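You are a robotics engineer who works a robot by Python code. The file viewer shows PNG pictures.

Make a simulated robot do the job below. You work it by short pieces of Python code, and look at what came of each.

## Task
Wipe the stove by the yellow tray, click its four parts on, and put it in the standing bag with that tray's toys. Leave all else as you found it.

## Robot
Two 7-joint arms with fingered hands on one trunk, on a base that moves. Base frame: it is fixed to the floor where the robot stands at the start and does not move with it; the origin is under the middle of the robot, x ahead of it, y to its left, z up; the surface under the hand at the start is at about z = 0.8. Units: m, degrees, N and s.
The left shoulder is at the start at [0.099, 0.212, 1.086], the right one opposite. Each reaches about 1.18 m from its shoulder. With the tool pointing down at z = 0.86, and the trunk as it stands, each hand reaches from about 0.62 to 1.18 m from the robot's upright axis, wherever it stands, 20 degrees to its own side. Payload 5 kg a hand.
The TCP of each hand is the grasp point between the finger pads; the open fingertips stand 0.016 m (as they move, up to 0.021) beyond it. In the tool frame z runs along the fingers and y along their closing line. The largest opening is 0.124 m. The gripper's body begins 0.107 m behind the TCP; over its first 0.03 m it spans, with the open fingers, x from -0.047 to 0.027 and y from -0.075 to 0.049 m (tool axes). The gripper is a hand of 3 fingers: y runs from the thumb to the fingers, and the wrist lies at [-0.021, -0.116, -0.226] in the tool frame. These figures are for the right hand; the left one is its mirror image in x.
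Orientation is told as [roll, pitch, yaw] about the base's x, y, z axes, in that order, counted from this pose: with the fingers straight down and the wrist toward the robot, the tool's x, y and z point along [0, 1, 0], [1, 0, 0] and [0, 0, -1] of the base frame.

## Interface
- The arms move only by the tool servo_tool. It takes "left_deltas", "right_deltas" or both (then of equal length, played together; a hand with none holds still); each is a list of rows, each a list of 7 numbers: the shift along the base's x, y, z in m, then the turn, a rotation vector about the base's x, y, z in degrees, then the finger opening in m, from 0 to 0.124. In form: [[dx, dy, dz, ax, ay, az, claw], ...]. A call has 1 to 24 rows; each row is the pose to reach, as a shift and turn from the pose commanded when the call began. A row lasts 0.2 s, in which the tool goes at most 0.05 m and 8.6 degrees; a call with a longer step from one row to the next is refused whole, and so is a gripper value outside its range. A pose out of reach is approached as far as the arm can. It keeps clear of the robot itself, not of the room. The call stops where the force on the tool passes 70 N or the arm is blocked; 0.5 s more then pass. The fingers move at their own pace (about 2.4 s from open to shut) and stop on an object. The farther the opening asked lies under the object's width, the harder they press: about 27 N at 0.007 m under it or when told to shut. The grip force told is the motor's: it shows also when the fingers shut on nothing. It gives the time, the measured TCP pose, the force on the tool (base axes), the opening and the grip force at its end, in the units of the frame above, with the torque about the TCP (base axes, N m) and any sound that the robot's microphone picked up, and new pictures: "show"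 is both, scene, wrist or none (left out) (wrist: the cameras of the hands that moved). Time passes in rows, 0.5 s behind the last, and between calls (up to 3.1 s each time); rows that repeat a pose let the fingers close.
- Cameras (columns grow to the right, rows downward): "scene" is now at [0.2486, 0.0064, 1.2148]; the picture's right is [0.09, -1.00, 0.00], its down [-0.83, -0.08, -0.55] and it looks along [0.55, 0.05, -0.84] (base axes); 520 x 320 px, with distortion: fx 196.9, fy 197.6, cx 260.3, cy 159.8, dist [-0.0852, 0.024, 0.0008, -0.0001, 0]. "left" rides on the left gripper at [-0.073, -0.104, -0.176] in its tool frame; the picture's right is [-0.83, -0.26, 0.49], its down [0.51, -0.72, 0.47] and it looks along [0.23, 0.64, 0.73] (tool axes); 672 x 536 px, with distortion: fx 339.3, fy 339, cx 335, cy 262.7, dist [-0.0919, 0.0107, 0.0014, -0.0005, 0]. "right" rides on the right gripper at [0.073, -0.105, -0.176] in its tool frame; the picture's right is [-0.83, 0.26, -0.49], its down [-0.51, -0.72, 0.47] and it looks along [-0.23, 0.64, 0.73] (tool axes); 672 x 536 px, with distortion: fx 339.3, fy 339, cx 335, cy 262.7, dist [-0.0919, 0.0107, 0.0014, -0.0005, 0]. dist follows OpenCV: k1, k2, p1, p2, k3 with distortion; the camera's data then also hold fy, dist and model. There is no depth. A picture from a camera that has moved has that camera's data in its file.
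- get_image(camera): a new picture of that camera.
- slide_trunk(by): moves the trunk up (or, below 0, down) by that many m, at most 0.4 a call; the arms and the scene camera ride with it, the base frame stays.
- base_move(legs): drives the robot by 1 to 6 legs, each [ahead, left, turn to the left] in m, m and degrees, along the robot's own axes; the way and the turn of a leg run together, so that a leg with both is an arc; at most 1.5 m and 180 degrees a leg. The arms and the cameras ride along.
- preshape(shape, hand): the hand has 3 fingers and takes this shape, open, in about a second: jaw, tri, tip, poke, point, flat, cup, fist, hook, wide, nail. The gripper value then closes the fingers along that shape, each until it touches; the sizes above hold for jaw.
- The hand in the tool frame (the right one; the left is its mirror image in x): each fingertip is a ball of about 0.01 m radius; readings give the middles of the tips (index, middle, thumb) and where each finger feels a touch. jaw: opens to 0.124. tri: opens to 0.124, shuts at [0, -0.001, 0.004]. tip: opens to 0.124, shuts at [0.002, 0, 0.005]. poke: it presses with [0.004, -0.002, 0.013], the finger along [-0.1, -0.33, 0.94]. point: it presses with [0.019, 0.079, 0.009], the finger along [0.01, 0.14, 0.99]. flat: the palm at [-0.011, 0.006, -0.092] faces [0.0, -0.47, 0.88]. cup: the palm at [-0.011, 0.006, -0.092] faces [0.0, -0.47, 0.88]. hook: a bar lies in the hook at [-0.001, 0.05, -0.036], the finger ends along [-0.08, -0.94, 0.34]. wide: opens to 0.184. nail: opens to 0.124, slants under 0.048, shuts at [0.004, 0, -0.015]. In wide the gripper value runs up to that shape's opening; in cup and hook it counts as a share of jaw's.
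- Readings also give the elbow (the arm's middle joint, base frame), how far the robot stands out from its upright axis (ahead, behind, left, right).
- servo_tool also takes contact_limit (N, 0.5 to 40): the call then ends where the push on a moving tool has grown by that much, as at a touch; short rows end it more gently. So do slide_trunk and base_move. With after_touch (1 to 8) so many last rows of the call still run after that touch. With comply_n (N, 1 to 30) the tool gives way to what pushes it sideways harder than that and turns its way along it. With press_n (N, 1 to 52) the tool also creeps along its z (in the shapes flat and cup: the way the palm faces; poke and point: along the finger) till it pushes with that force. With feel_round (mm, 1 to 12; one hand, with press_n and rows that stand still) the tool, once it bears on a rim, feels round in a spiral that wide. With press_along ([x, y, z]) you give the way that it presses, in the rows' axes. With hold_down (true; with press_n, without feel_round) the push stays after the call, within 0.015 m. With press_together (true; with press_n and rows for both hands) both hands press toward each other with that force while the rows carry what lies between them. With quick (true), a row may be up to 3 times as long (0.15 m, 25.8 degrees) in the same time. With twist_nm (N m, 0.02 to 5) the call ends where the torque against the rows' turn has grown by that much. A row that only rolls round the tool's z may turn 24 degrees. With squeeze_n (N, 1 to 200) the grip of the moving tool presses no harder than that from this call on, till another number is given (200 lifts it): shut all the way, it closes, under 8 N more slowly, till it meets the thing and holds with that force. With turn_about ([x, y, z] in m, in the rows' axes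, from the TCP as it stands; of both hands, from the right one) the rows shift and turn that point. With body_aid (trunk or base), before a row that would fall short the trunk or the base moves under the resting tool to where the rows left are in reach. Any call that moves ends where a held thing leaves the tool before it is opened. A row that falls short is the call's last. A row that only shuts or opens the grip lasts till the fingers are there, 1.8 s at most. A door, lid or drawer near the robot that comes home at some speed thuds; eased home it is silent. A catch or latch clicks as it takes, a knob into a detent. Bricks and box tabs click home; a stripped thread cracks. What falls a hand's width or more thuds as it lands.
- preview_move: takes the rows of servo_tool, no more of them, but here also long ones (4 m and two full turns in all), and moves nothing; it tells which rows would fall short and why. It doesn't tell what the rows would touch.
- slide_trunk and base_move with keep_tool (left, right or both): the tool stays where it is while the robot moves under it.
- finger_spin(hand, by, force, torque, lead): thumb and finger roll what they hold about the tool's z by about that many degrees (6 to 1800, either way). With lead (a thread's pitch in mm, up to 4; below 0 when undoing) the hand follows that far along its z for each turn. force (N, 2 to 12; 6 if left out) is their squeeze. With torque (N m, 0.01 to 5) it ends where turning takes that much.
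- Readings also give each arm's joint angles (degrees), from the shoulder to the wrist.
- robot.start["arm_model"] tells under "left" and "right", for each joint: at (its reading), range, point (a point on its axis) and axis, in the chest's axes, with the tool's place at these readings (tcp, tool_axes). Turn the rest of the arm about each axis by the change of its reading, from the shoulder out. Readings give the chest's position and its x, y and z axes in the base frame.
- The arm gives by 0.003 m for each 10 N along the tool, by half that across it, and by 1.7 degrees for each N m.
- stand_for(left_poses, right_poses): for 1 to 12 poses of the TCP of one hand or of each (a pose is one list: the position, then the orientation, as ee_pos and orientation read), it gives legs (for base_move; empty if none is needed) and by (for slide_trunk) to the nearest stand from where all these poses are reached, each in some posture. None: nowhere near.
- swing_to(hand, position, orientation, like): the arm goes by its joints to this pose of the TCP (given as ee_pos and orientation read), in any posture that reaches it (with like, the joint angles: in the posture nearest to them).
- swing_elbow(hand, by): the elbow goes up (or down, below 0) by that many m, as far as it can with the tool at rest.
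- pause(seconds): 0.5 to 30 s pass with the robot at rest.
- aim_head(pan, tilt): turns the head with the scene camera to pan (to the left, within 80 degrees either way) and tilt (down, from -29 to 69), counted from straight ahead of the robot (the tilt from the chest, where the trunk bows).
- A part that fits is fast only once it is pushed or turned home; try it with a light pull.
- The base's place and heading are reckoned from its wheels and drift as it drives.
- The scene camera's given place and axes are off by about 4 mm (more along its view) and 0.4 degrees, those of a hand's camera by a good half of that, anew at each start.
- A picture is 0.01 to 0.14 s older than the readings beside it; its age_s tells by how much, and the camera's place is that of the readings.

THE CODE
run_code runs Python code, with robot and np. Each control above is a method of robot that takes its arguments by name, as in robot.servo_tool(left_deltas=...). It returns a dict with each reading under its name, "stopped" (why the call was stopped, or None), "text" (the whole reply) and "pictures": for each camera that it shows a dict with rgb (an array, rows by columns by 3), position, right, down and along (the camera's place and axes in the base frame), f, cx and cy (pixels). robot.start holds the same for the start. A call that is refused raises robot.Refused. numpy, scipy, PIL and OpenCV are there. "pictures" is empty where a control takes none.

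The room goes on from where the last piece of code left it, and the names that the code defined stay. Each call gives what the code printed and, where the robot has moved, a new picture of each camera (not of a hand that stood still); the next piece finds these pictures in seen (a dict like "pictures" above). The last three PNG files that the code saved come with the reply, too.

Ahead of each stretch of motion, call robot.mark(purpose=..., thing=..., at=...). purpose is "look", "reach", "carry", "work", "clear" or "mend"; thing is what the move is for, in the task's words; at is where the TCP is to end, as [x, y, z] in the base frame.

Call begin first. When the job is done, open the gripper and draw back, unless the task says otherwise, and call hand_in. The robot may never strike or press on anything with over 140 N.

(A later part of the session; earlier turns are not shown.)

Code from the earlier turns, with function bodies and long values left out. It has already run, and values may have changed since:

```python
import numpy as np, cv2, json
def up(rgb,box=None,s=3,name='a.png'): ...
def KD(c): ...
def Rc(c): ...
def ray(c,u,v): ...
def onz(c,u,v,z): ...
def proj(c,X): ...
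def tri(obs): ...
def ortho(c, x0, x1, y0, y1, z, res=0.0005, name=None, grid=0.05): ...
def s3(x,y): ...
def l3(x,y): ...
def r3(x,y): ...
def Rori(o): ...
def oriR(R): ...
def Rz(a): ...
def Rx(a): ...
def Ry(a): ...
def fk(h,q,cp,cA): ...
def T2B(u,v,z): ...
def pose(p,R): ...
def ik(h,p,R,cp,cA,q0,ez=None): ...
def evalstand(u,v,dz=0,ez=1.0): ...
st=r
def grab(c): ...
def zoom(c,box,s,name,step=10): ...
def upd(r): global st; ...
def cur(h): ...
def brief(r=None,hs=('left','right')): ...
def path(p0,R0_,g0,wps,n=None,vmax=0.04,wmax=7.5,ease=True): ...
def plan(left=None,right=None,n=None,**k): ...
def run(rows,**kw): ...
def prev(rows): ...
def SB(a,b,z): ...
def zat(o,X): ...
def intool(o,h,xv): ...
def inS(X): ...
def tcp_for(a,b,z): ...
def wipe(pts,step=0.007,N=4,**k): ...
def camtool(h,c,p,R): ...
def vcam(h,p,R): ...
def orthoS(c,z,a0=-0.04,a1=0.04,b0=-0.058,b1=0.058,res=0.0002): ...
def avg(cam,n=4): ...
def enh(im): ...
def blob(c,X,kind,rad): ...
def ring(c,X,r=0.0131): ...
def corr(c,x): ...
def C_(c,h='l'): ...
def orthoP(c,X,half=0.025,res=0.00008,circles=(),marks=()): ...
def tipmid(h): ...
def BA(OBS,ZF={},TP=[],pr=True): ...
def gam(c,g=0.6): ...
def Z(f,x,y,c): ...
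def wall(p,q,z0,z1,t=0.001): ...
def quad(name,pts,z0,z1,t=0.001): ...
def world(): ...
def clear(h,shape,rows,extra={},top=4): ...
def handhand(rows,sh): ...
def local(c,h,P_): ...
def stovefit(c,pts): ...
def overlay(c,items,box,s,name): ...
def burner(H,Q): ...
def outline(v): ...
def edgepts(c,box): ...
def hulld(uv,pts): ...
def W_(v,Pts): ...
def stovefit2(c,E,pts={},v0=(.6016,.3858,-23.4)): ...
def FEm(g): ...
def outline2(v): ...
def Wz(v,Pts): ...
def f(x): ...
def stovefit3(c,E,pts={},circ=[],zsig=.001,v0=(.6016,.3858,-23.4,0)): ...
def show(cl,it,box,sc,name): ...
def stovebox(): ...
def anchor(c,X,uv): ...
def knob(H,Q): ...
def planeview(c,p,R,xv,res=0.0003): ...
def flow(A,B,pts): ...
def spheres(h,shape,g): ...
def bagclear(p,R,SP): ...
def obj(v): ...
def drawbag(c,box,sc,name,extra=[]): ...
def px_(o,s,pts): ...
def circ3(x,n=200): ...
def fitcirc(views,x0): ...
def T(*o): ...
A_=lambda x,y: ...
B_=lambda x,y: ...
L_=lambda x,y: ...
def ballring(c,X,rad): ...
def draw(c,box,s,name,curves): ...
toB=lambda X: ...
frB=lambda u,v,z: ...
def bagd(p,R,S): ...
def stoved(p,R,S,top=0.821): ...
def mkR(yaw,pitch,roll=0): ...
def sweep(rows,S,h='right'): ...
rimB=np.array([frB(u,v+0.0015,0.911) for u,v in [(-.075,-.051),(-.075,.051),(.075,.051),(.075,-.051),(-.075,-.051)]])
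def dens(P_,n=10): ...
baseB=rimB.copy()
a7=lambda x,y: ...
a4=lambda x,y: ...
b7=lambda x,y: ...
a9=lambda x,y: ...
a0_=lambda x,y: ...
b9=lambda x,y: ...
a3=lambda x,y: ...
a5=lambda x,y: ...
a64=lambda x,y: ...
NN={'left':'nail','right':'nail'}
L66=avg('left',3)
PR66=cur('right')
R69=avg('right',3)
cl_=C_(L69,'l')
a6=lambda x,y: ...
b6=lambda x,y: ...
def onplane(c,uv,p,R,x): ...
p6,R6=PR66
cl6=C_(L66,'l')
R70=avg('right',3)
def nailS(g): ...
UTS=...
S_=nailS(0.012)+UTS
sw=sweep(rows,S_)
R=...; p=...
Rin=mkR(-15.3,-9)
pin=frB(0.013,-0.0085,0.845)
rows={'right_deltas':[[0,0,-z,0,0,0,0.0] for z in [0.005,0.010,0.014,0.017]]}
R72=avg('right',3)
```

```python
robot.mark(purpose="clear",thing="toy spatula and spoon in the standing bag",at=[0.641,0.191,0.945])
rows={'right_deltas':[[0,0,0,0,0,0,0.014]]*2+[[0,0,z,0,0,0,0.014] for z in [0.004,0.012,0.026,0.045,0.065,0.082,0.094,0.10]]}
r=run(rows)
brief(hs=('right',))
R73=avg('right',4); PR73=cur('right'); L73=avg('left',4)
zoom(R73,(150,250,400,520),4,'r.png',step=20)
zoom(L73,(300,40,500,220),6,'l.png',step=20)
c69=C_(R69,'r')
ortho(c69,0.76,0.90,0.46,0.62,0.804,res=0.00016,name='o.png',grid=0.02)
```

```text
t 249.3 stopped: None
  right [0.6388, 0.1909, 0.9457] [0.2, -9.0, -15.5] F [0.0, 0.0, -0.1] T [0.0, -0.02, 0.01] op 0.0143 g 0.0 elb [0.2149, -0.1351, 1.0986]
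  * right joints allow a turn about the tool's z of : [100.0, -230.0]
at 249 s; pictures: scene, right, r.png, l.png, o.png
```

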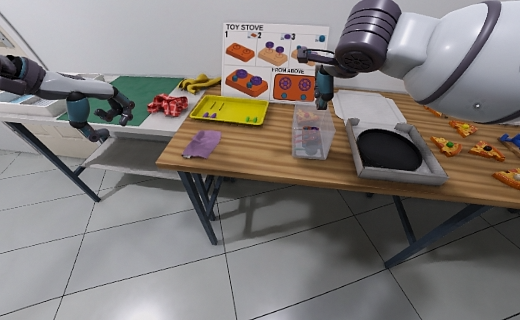

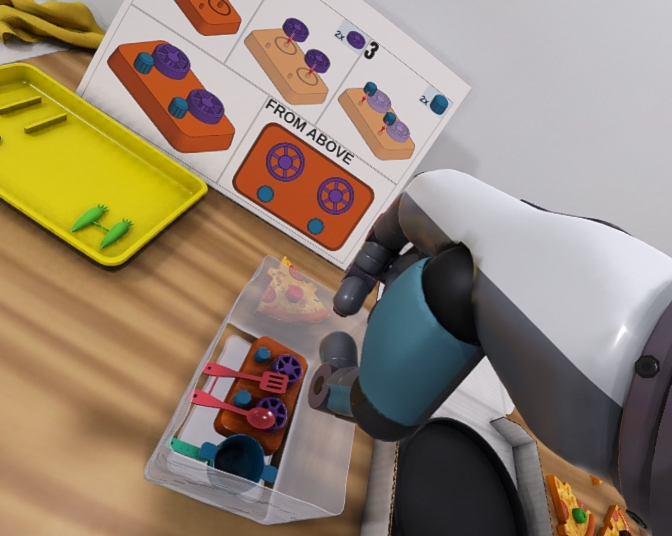

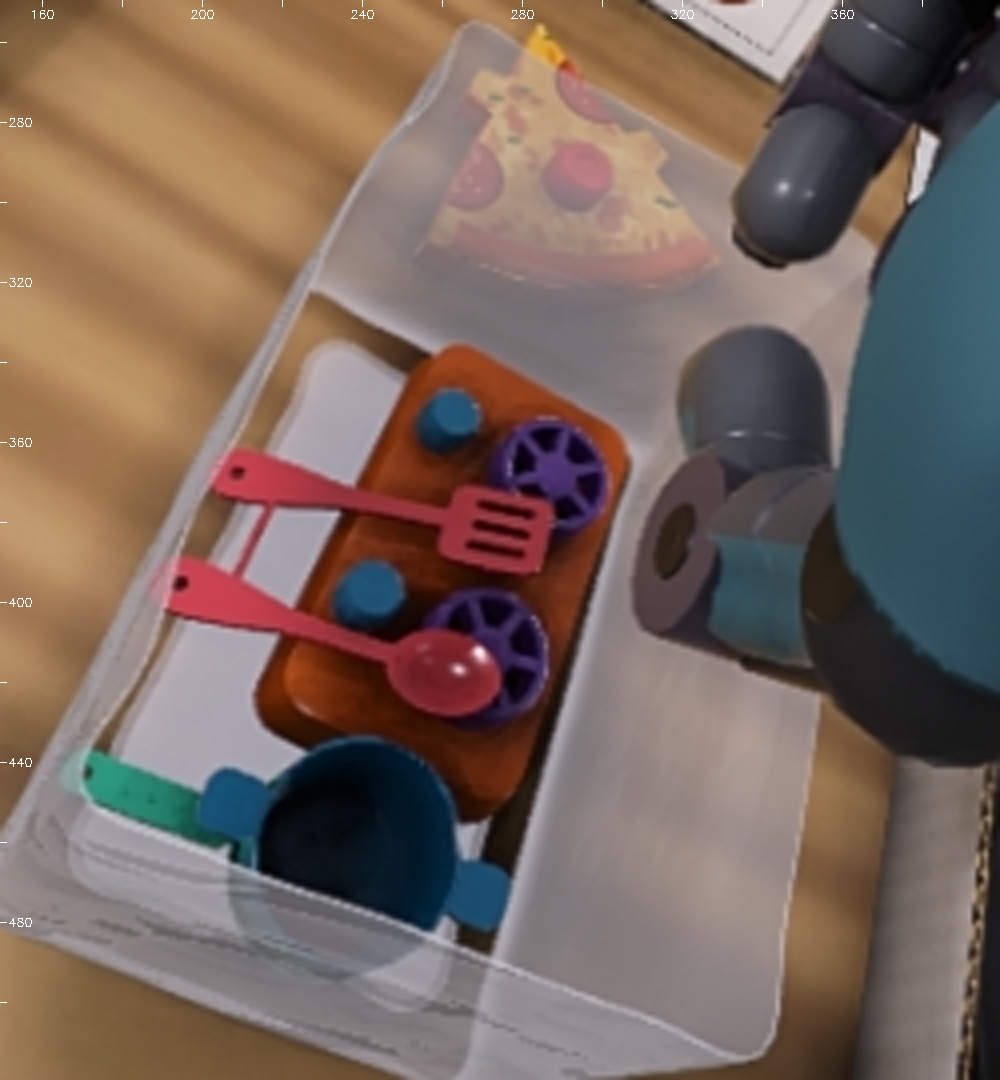

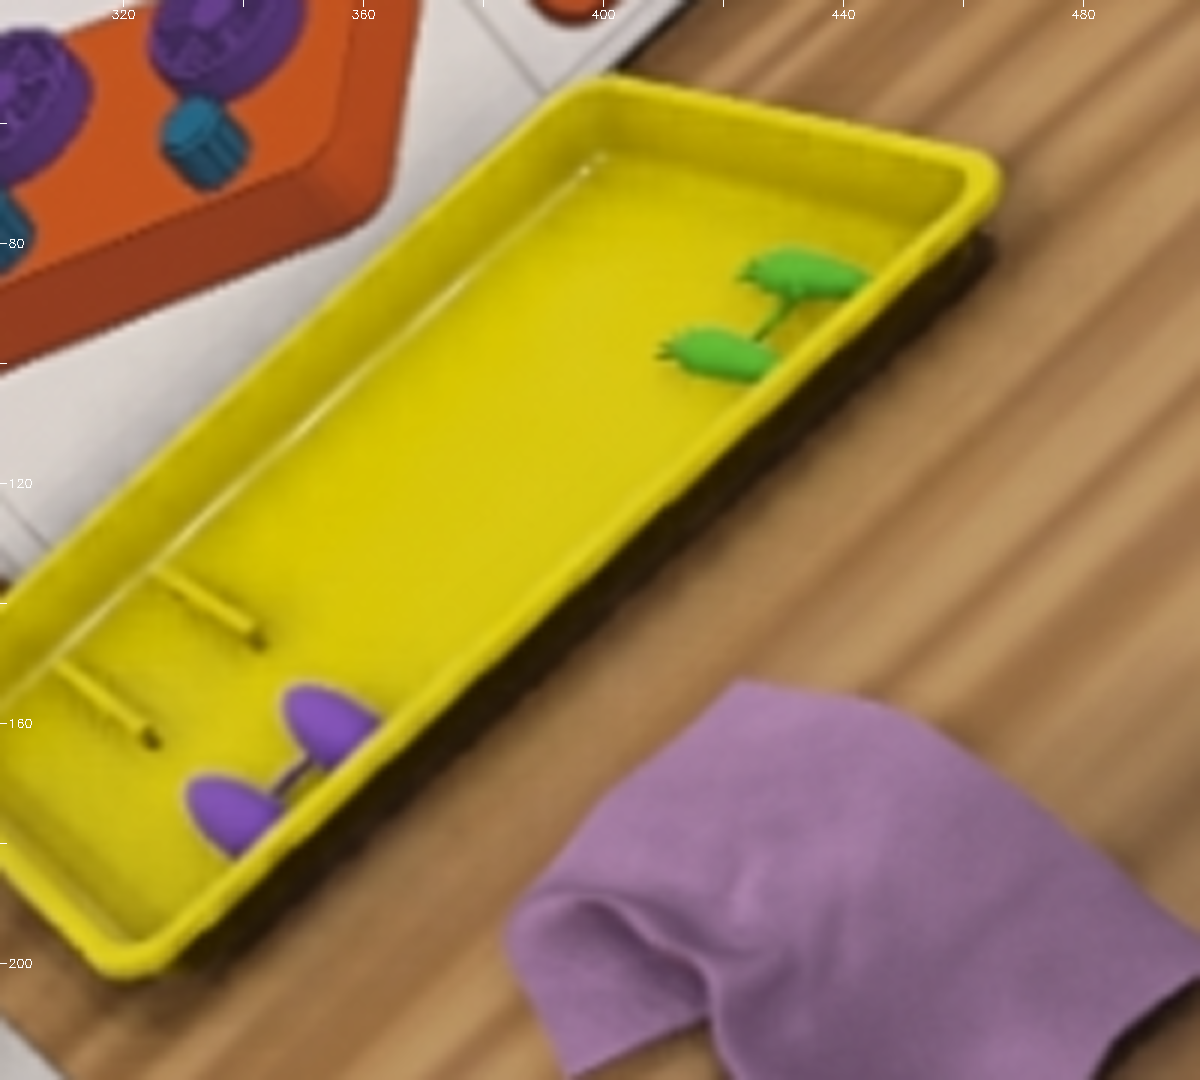

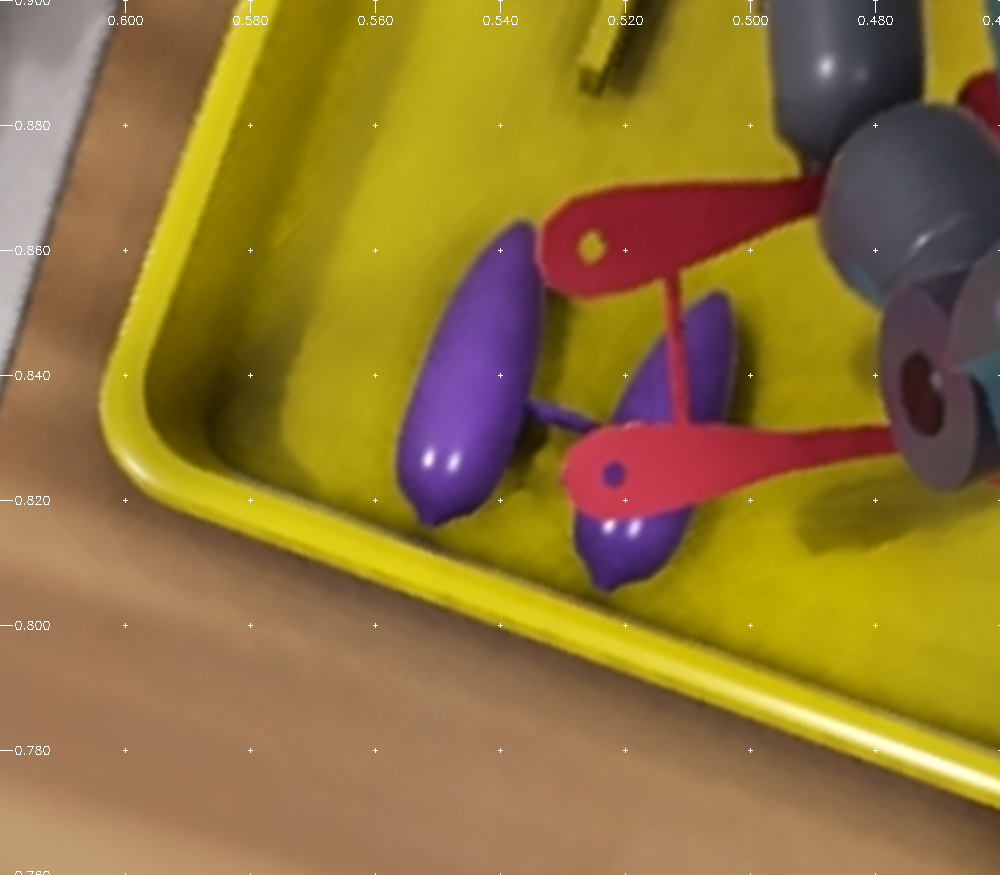

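```python
Re=mkR(71,0); Xe=np.array([0.8387,0.5258,0.8025]); pe=Xe-Re@np.array([0.004,0,-0.0045]); print(pe)
rows=plan(right=[(np.array([0.70,0.29,0.95]),mkR(8,-5),0.022),(np.array([0.81,0.47,0.905]),mkR(56,0),0.045),(pe+[0,0,0.03],Re,0.053)],vmax=0.042,wmax=8.0)
print(len(rows['right_deltas']),min(sweep(rows,nailS(0.03)))); prev(rows); clear('right','nail',rows); handhand(rows,NN)
r_=robot.preview_move(right_deltas=rows['right_deltas']+[list(np.array(rows['right_deltas'][-1])+[0,0,-0.032,0,0,0,0])]); print(r_['text'])
```

```text
[0.8425 0.5245 0.798 ]
14 (0.0393, 'ttip')
14 rows: every row is in reach
right fingertips at the last pose, as now bent (base frame): [[0.844, 0.542, 0.842], [0.854, 0.516, 0.884], [0.835, 0.508, 0.844]]
right clearance [('tray2', (0.017, 'itip', 13)), ('bag3', (0.0361, 'ttip', 2)), ('tray3', (0.0367, 'ttip', 13)), ('bag2', (0.0485, 'itip', 2))]
hand-hand (0.2059, 'iPIP', 'iMCP', 12)
every row is in reach
right fingertips at the last pose, as now bent (base frame): [[0.844, 0.542, 0.81], [0.854, 0.516, 0.852], [0.835, 0.508, 0.812]]
at 249 s; pictures: scene
```

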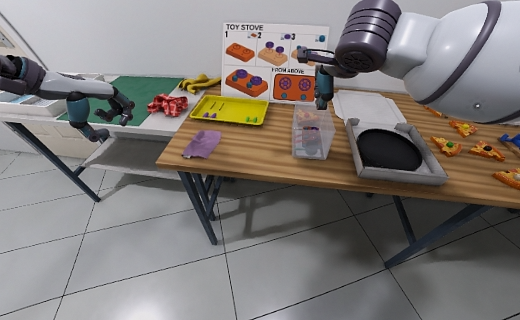

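```python
robot.mark(purpose="reach",thing="toy eggplants in the yellow tray",at=list(pe))
r=run(rows)
brief(hs=('right',)); print(st['right_fingertips'])
R74=avg('right',4); L74=avg('left',3); PR74=cur('right')
zoom(R74,(220,240,410,440),6,'r.png',step=20)
zoom(L74,(280,90,420,220),8,'l.png',step=20)
```

```text
t 252.6 stopped: None
  right [0.842, 0.5233, 0.8276] [0.2, -0.2, 71.3] F [-0.1, 0.3, 0.6] T [-0.03, 0.0, 0.02] op 0.0529 g 0.0 elb [0.4294, 0.2114, 1.0472]
  * right joints allow a turn about the tool's z of : [130.0, -10.0]
[[0.0026, 0.0361, -0.0102], [-0.0122, -0.0036, -0.0566], [0.002, -0.037, -0.0119]]
at 253 s; pictures: scene, right, r.png, l.png
```

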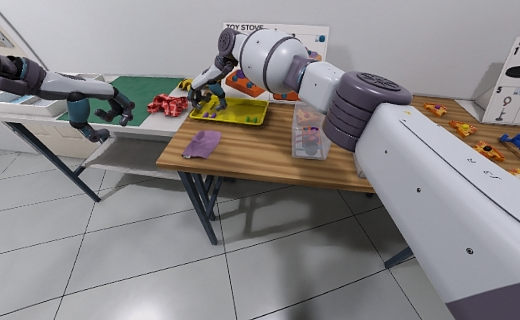

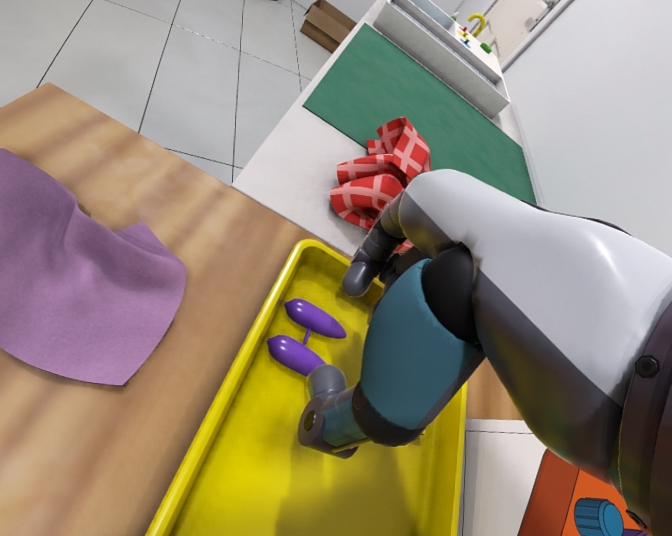

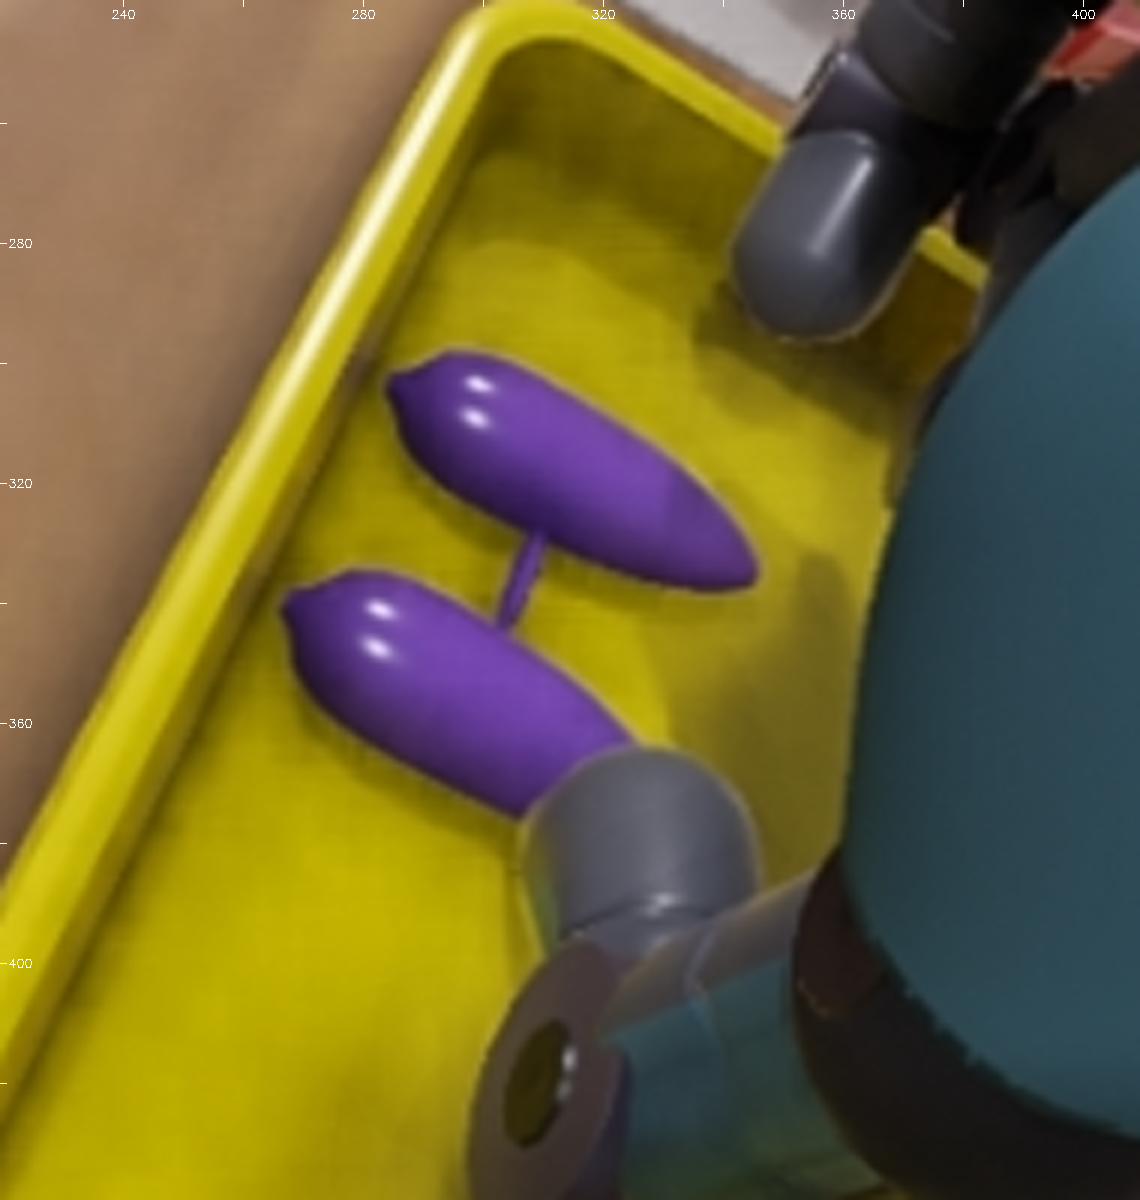

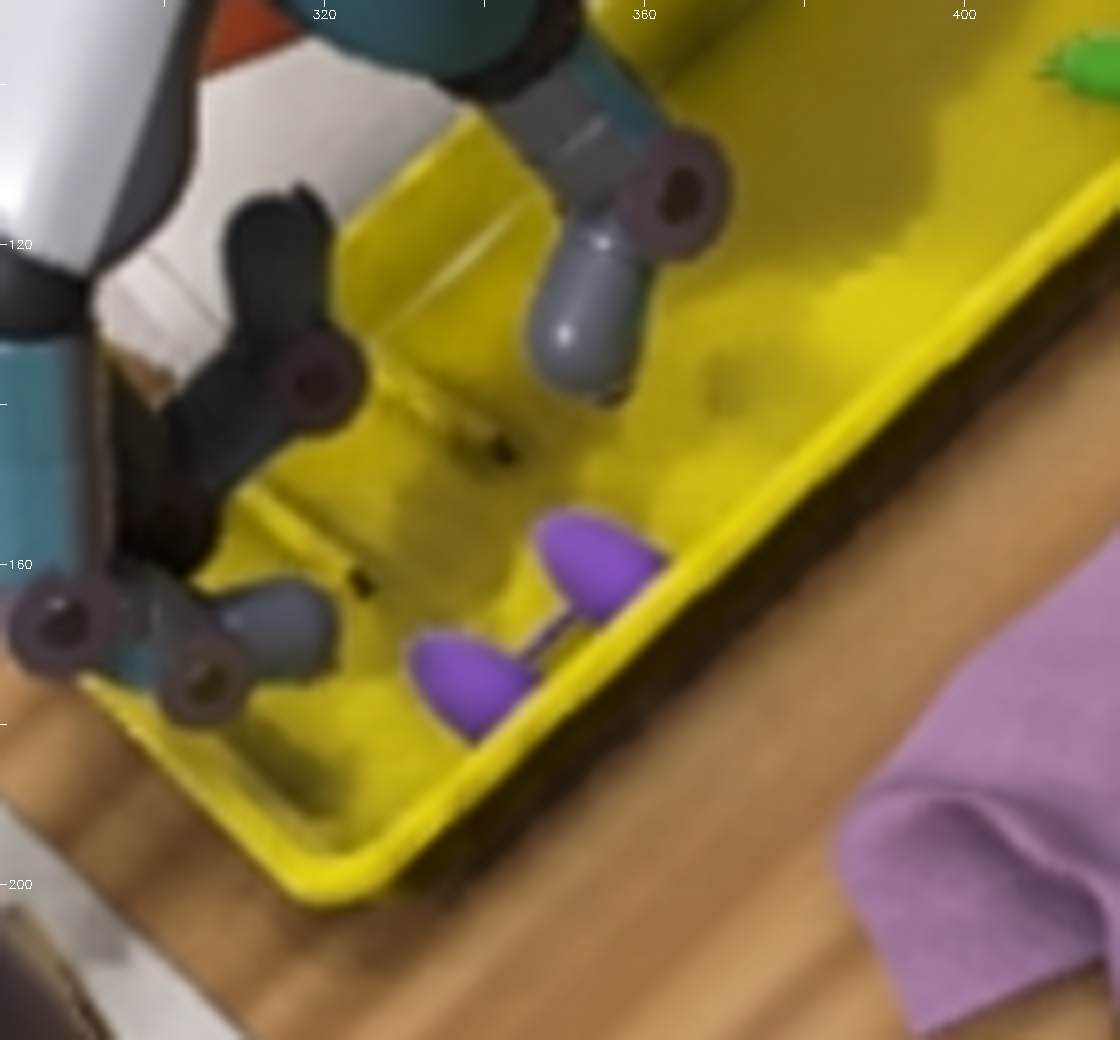

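```python
p,R=PR74; c=C_(R74,'r'); cl_=C_(L74,'l')
a7=lambda x,y:(c,(220,240),6,x,y); b7=lambda x,y:(cl_,(280,90),8,x,y); a6=lambda x,y:(c69,(210,250),6,x,y)
E={}
for nm,o in [('L near',(a7(388,385),a6(50,438))),('L far',(a7(757,575),a6(412,243))),('R near',(a7(281,605),a6(186,672))),('barL',(a7(540,535),a6(270,410))),('idx',(a7(805,265),b7(285,632))),('thumb',(a7(642,850),b7(585,345))),('IP',(a7(535,1083),b7(680,195)))]:
    X,e=T(*o); E[nm]=X; print(nm,X,e,R.T@(X-p))
for nm,xy,x in [('IP',(680,195),0.013),('DIP',(205,680),0.014),('PIP',(65,625),0.02),('itip',(285,632),0.003),('ttip',(585,345),0.002)]:
    print(nm,onplane(cl_,px_((280,90),8,[xy])[0],p,R,x))
for z in (0.803,0.806,0.809):
    print(z,'left edge',[np.round(R.T@(onz(c,*u,z)-p),4) for u in px_((220,240),6,[(540,375),(610,415),(680,465)])],'right edge',[np.round(R.T@(onz(c,*u,z)-p),4) for u in px_((220,240),6,[(370,742),(440,780),(515,818)])])
for z in (0.818,0.822): print('wall top',[np.round(R.T@(onz(c,*u,z)-p),4) for u in px_((220,240),6,[(600,52),(765,160),(975,285)])])
print('wall base',[np.round(R.T@(onz(c,*u,0.8025)-p),4) for u in px_((220,240),6,[(530,155),(700,262)])])
```

```text
L near [0.8175 0.5525 0.7996] [0.0003, 0.0003] [0.0325 0.0197 0.0282]
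L far [0.8637 0.5352 0.8048] [0.0001, 0.0001] [-0.0168  0.0181  0.0228]
R near [0.8068 0.5239 0.7996] [0.0003, 0.0003] [ 0.0334 -0.0108  0.0281]
barL [0.8353 0.5355 0.8041] [0.0001, 0.0001] [0.0102 0.0093 0.0236]
idx [0.8525 0.5596 0.8364] [0.0002, 0.0002] [ 0.0017  0.0378 -0.0087]
thumb [0.8293 0.4917 0.8376] [0.0009, 0.0009] [ 0.0019 -0.034  -0.0101]
IP [0.8132 0.4697 0.8511] [0.0002, 0.0002] [ 0.0102 -0.06   -0.0237]
IP [ 0.013  -0.0591 -0.0253]
DIP [ 0.014   0.0551 -0.021 ]
PIP [ 0.02    0.0668 -0.0504]
itip [ 0.003   0.0381 -0.0097]
ttip [ 0.002  -0.0347 -0.0094]
0.803 left edge [array([0.017 , 0.0291, 0.0248]), array([0.0069, 0.029 , 0.0247]), array([-0.0038,  0.0277,  0.0247])] right edge [array([ 0.0197, -0.0216,  0.0246]), array([ 0.0111, -0.0218,  0.0246]), array([ 0.0017, -0.0219,  0.0245])]
0.806 left edge [array([0.0178, 0.0271, 0.0218]), array([0.0078, 0.0271, 0.0217]), array([-0.0027,  0.0257,  0.0217])] right edge [array([ 0.0205, -0.0228,  0.0216]), array([ 0.012 , -0.023 ,  0.0216]), array([ 0.0027, -0.0231,  0.0215])]
0.809 left edge [array([0.0186, 0.0252, 0.0188]), array([0.0088, 0.0251, 0.0187]), array([-0.0015,  0.0238,  0.0187])] right edge [array([ 0.0213, -0.024 ,  0.0186]), array([ 0.0129, -0.0242,  0.0186]), array([ 0.0038, -0.0243,  0.0185])]
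wall top [array([0.0291, 0.0656, 0.0099]), array([0.0036, 0.0646, 0.0098]), array([-0.03  ,  0.0651,  0.0097])]
wall top [array([0.03  , 0.062 , 0.0059]), array([0.0051, 0.061 , 0.0058]), array([-0.0278,  0.0615,  0.0057])]
wall base [array([0.0287, 0.058 , 0.0254]), array([0.0021, 0.0571, 0.0253])]
at 253 s; pictures: none, as the robot has not moved
```

```python
p,R=cur('right'); d=R@np.array([0.006,-0.0017,0]); d[2]=0.799-p[2]
rows={'right_deltas':[[d[0]*a,d[1]*a,d[2]*b,0,0,0,0.053] for a,b in [(.5,.15),(1,.3),(1,.46),(1,.6),(1,.72),(1,.83),(1,.92),(1,1)]]}
r=run(rows,contact_limit=1.5)
brief(hs=('right',)); print(st['right_fingertips'])
R75=avg('right',3); L75=avg('left',3); PR75=cur('right')
zoom(R75,(220,220,410,420),6,'r.png',step=20)
zoom(L75,(280,90,420,220),8,'l.png',step=20)
```

```text
t 254.6 stopped: stopped in row 8 (right hand): the force on the tool changed by as much as was asked; the commanded pose now lies on the row's line, as far along as the tool got
  right [0.8379, 0.5247, 0.8032] [0.1, -0.3, 71.2] F [-0.2, -0.6, 0.6] T [0.01, -0.03, -0.04] op 0.053 g 0.1 elb [0.4245, 0.2038, 1.0343]
  * right_touch : [[0.002, 0.063, -0.0174], None, None]
  * right joints allow a turn about the tool's z of : [140.0, -20.0]
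  * stopped in row 8 (right hand) : the force on the tool changed by as much as was asked; the commanded pose now lies on the row's line, as far along as the tool got
[[0.0013, 0.0353, -0.0119], [-0.0122, -0.0036, -0.0566], [0.002, -0.037, -0.0119]]
at 255 s; pictures: scene, right, r.png, l.png
```

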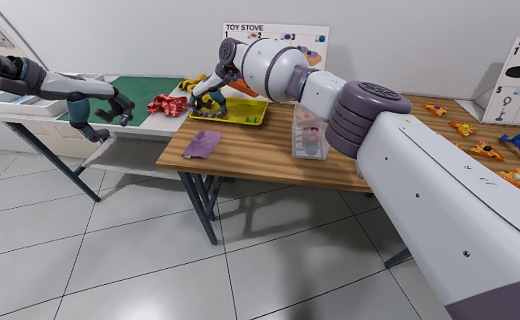

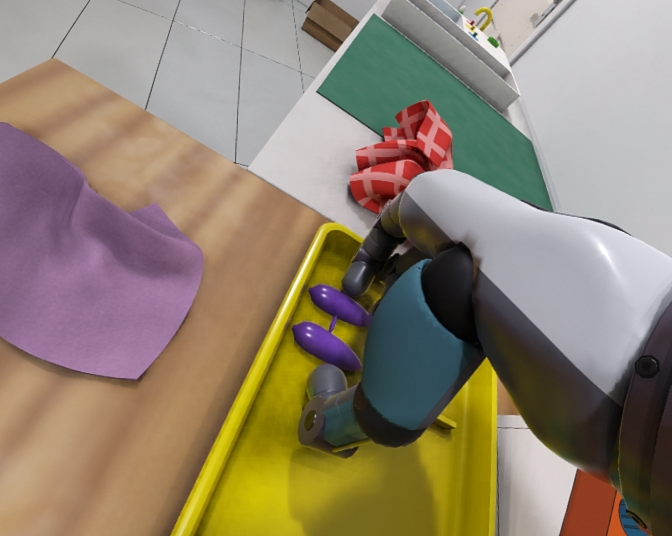

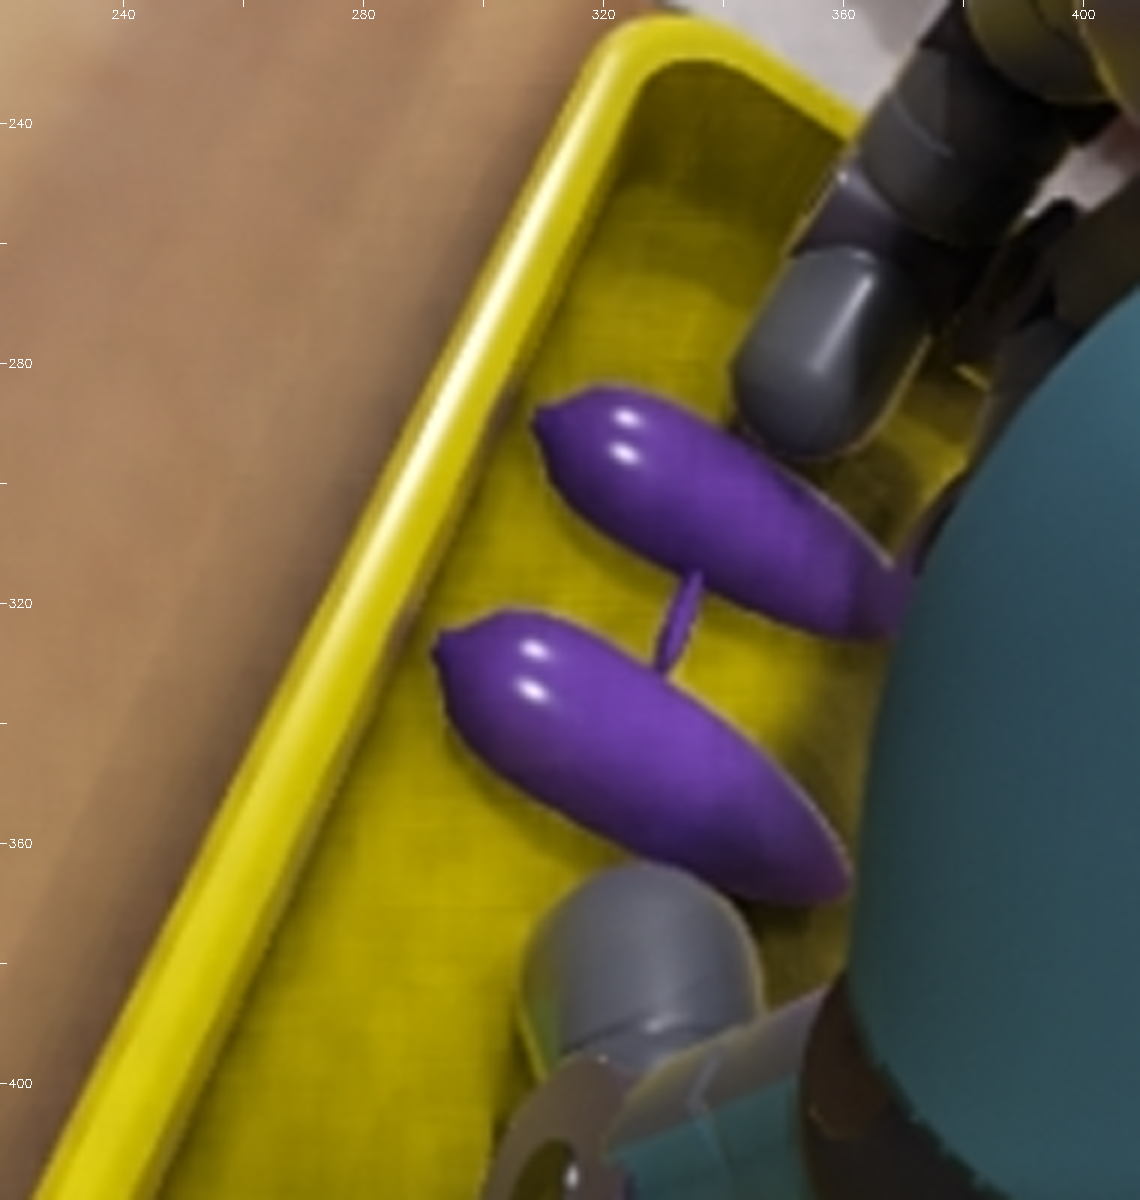

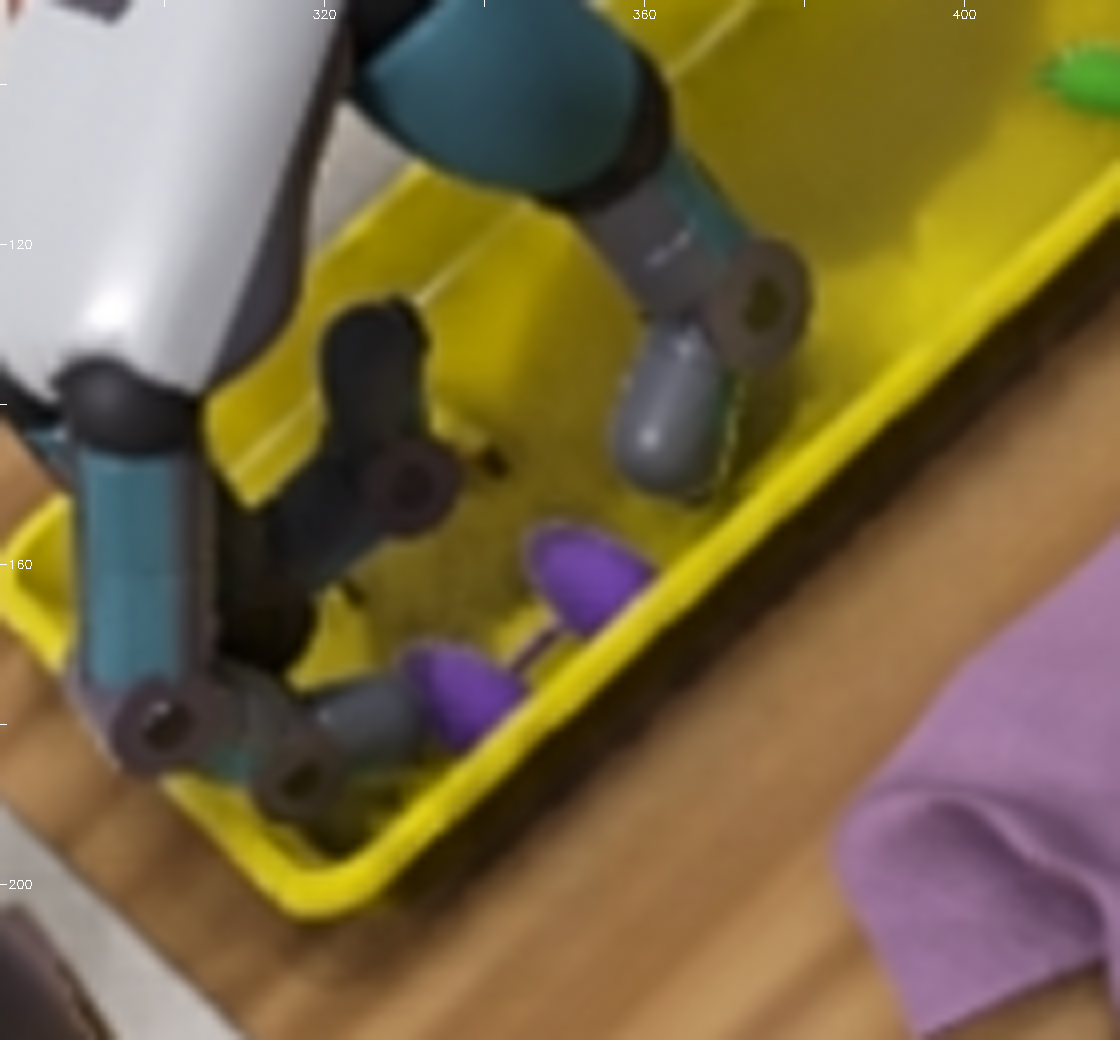

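```python
p,R=cur('right'); s_=R@np.array([0.001,-0.0022,0])
rows={'right_deltas':[[s_[0],s_[1],0.0,0,0,0,0.049],[s_[0],s_[1],-0.001,0,0,0,0.049],[s_[0],s_[1],-0.002,0,0,0,0.049]]}
r=run(rows,press_n=2.5)
brief(hs=('right',)); print(st['right_fingertips'])
r=run({'right_deltas':[[0,0,0,0,0,0,0.0]]*3},press_n=2.5,squeeze_n=6)
brief(hs=('right',)); print(st['right_fingertips'])
R76=avg('right',3); L76=avg('left',3); PR76=cur('right')
zoom(R76,(220,220,410,420),6,'r.png',step=20)
zoom(L76,(280,90,420,220),8,'l.png',step=20)
```

```text
t 255.7 stopped: None
  right [0.8353, 0.5229, 0.7999] [0.1, -0.3, 71.2] F [0.6, 0.7, -0.8] T [0.01, -0.01, 0.02] op 0.0461 g 0.1 elb [0.4251, 0.1999, 1.0289]
  * right_touch : [[0.0078, 0.0276, -0.0033], None, None]
  * right joints allow a turn about the tool's z of : [140.0, -20.0]
[[0.0029, 0.0315, -0.0143], [-0.013, -0.0053, -0.0607], [0.003, -0.0333, -0.0141]]
t 257.3 stopped: None
  right [0.8351, 0.5225, 0.8] [0.1, -0.2, 71.2] F [-0.5, 0.6, 1.3] T [0.0, -0.01, 0.01] op 0.0387 g 5.2 elb [0.4251, 0.1999, 1.0289]
  * left_mean force : [0.05, 0.24, -0.26]
  * right_mean force : [0.48, -0.41, 2.86]
  * right_touch : [[0.0027, 0.024, -0.0058], None, [0.0005, -0.0238, -0.0046]]
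  * right joints allow a turn about the tool's z of : [140.0, -20.0]
[[0.0035, 0.0295, -0.0143], [-0.0117, -0.003, -0.0666], [0.003, -0.0315, -0.0158]]
at 257 s; pictures: scene, right, r.png, l.png
```

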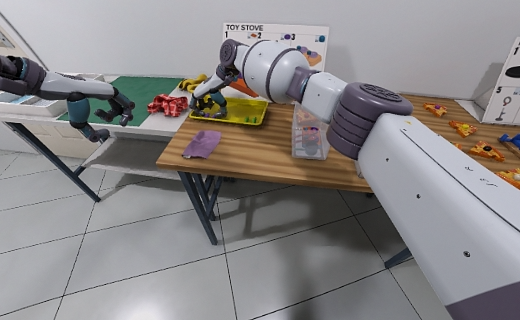

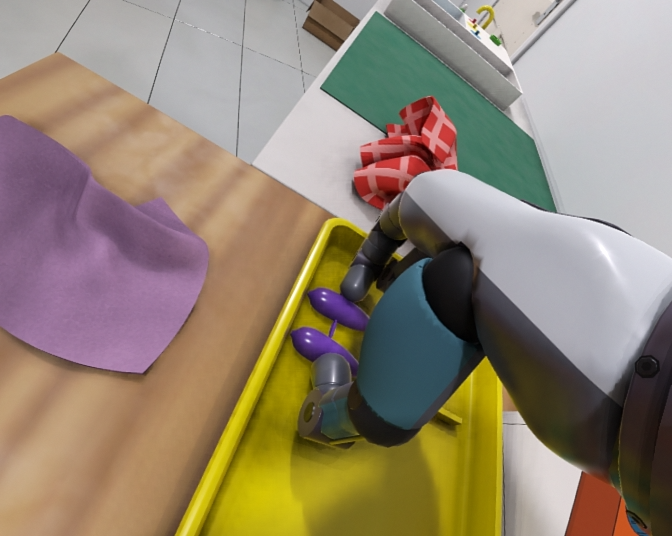

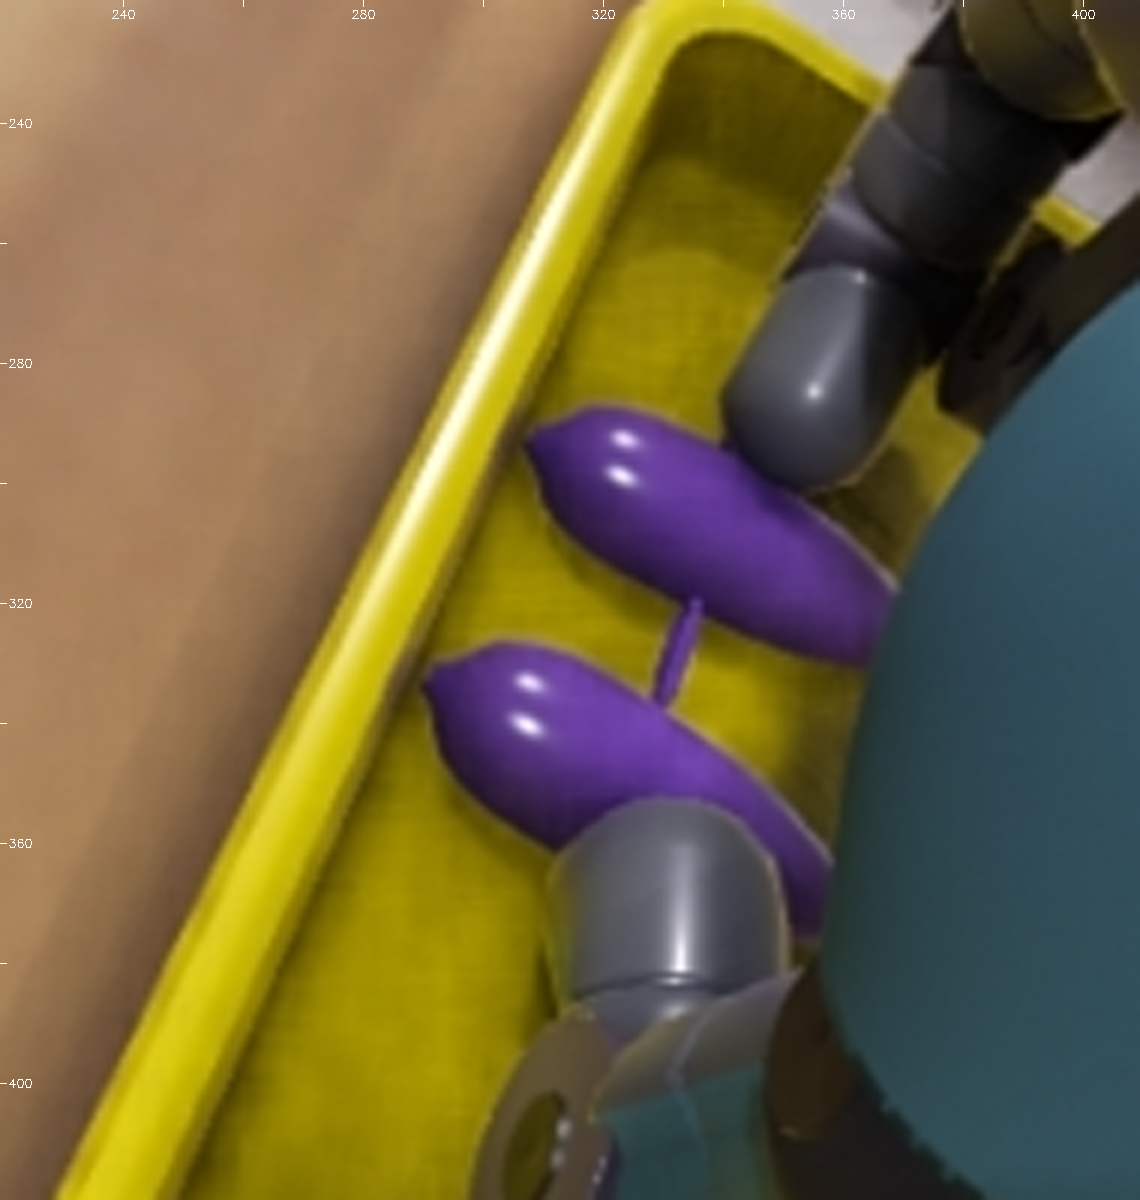

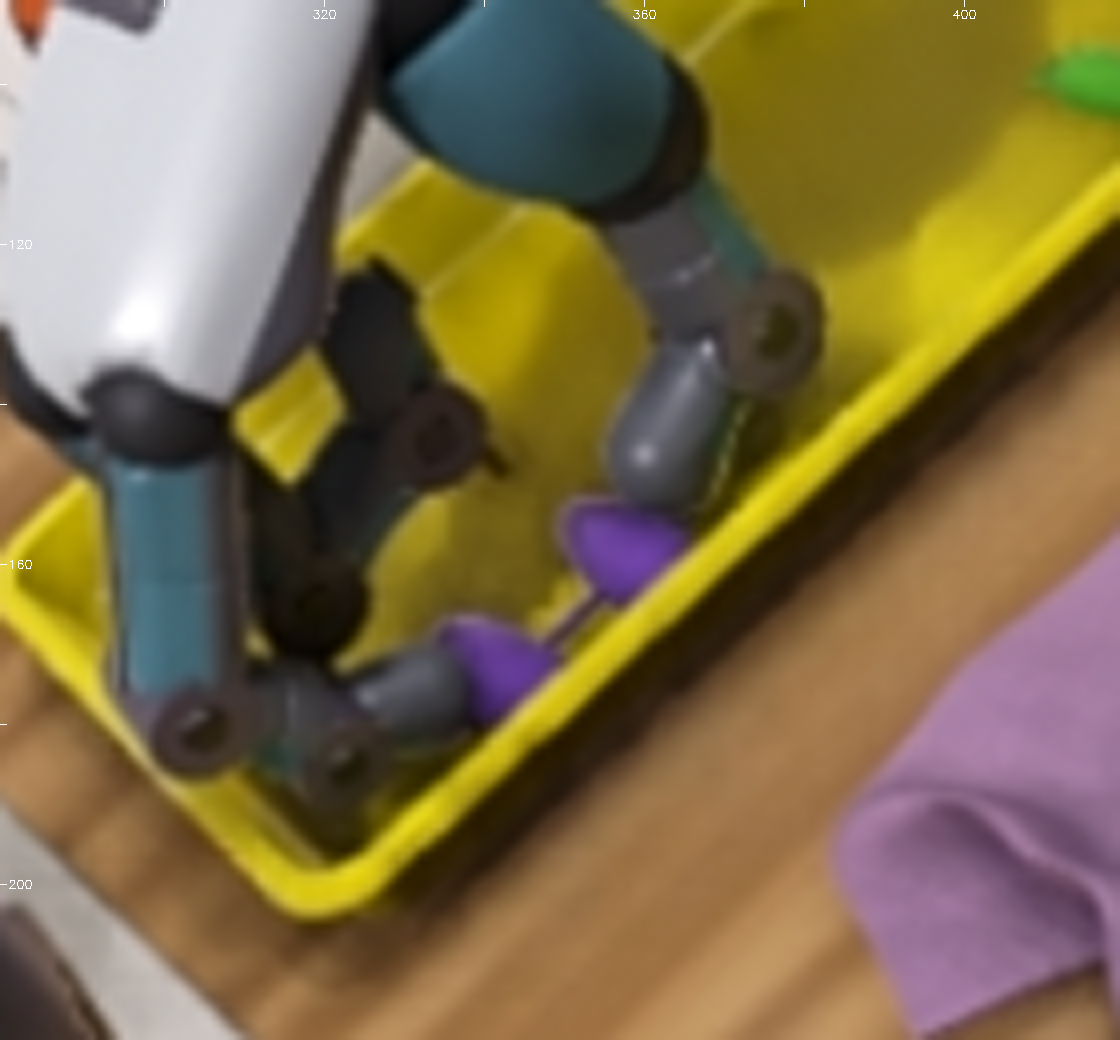

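```python
robot.mark(purpose="carry",thing="toy eggplants into the standing bag",at=[0.635,0.20,0.86])
r=run({'right_deltas':[[min(z,0.01)*0.15,-min(z,0.01)*0.1,z,0,0,0,0.0] for z in [0.003,0.008,0.015,0.023,0.031,0.04,0.048]]})
brief(hs=('right',)); print(st['right_fingertips'])
R77=avg('right',3); L77=avg('left',3); PR77=cur('right')
zoom(R77,(220,240,410,460),5,'r.png',step=20)
zoom(L77,(260,60,420,220),7,'l.png',step=20)
```

```text
t 258.5 stopped: stopped in row 4 (right hand): the held thing left the tool; the commanded pose is now the measured one
  right [0.8375, 0.5207, 0.8086] [0.1, -0.2, 71.2] F [0.5, -0.1, 1.1] T [0.01, 0.02, -0.01] op 0.0241 g 0.1 elb [0.4248, 0.1992, 1.0345]
  * right joints allow a turn about the tool's z of : [140.0, -20.0]
  * stopped in row 4 (right hand) : the held thing left the tool; the commanded pose is now the measured one
[[0.0048, 0.0209, -0.015], [-0.0118, -0.005, -0.0569], [0.0018, -0.0227, -0.0164]]
at 259 s; pictures: scene, right, r.png, l.png
```

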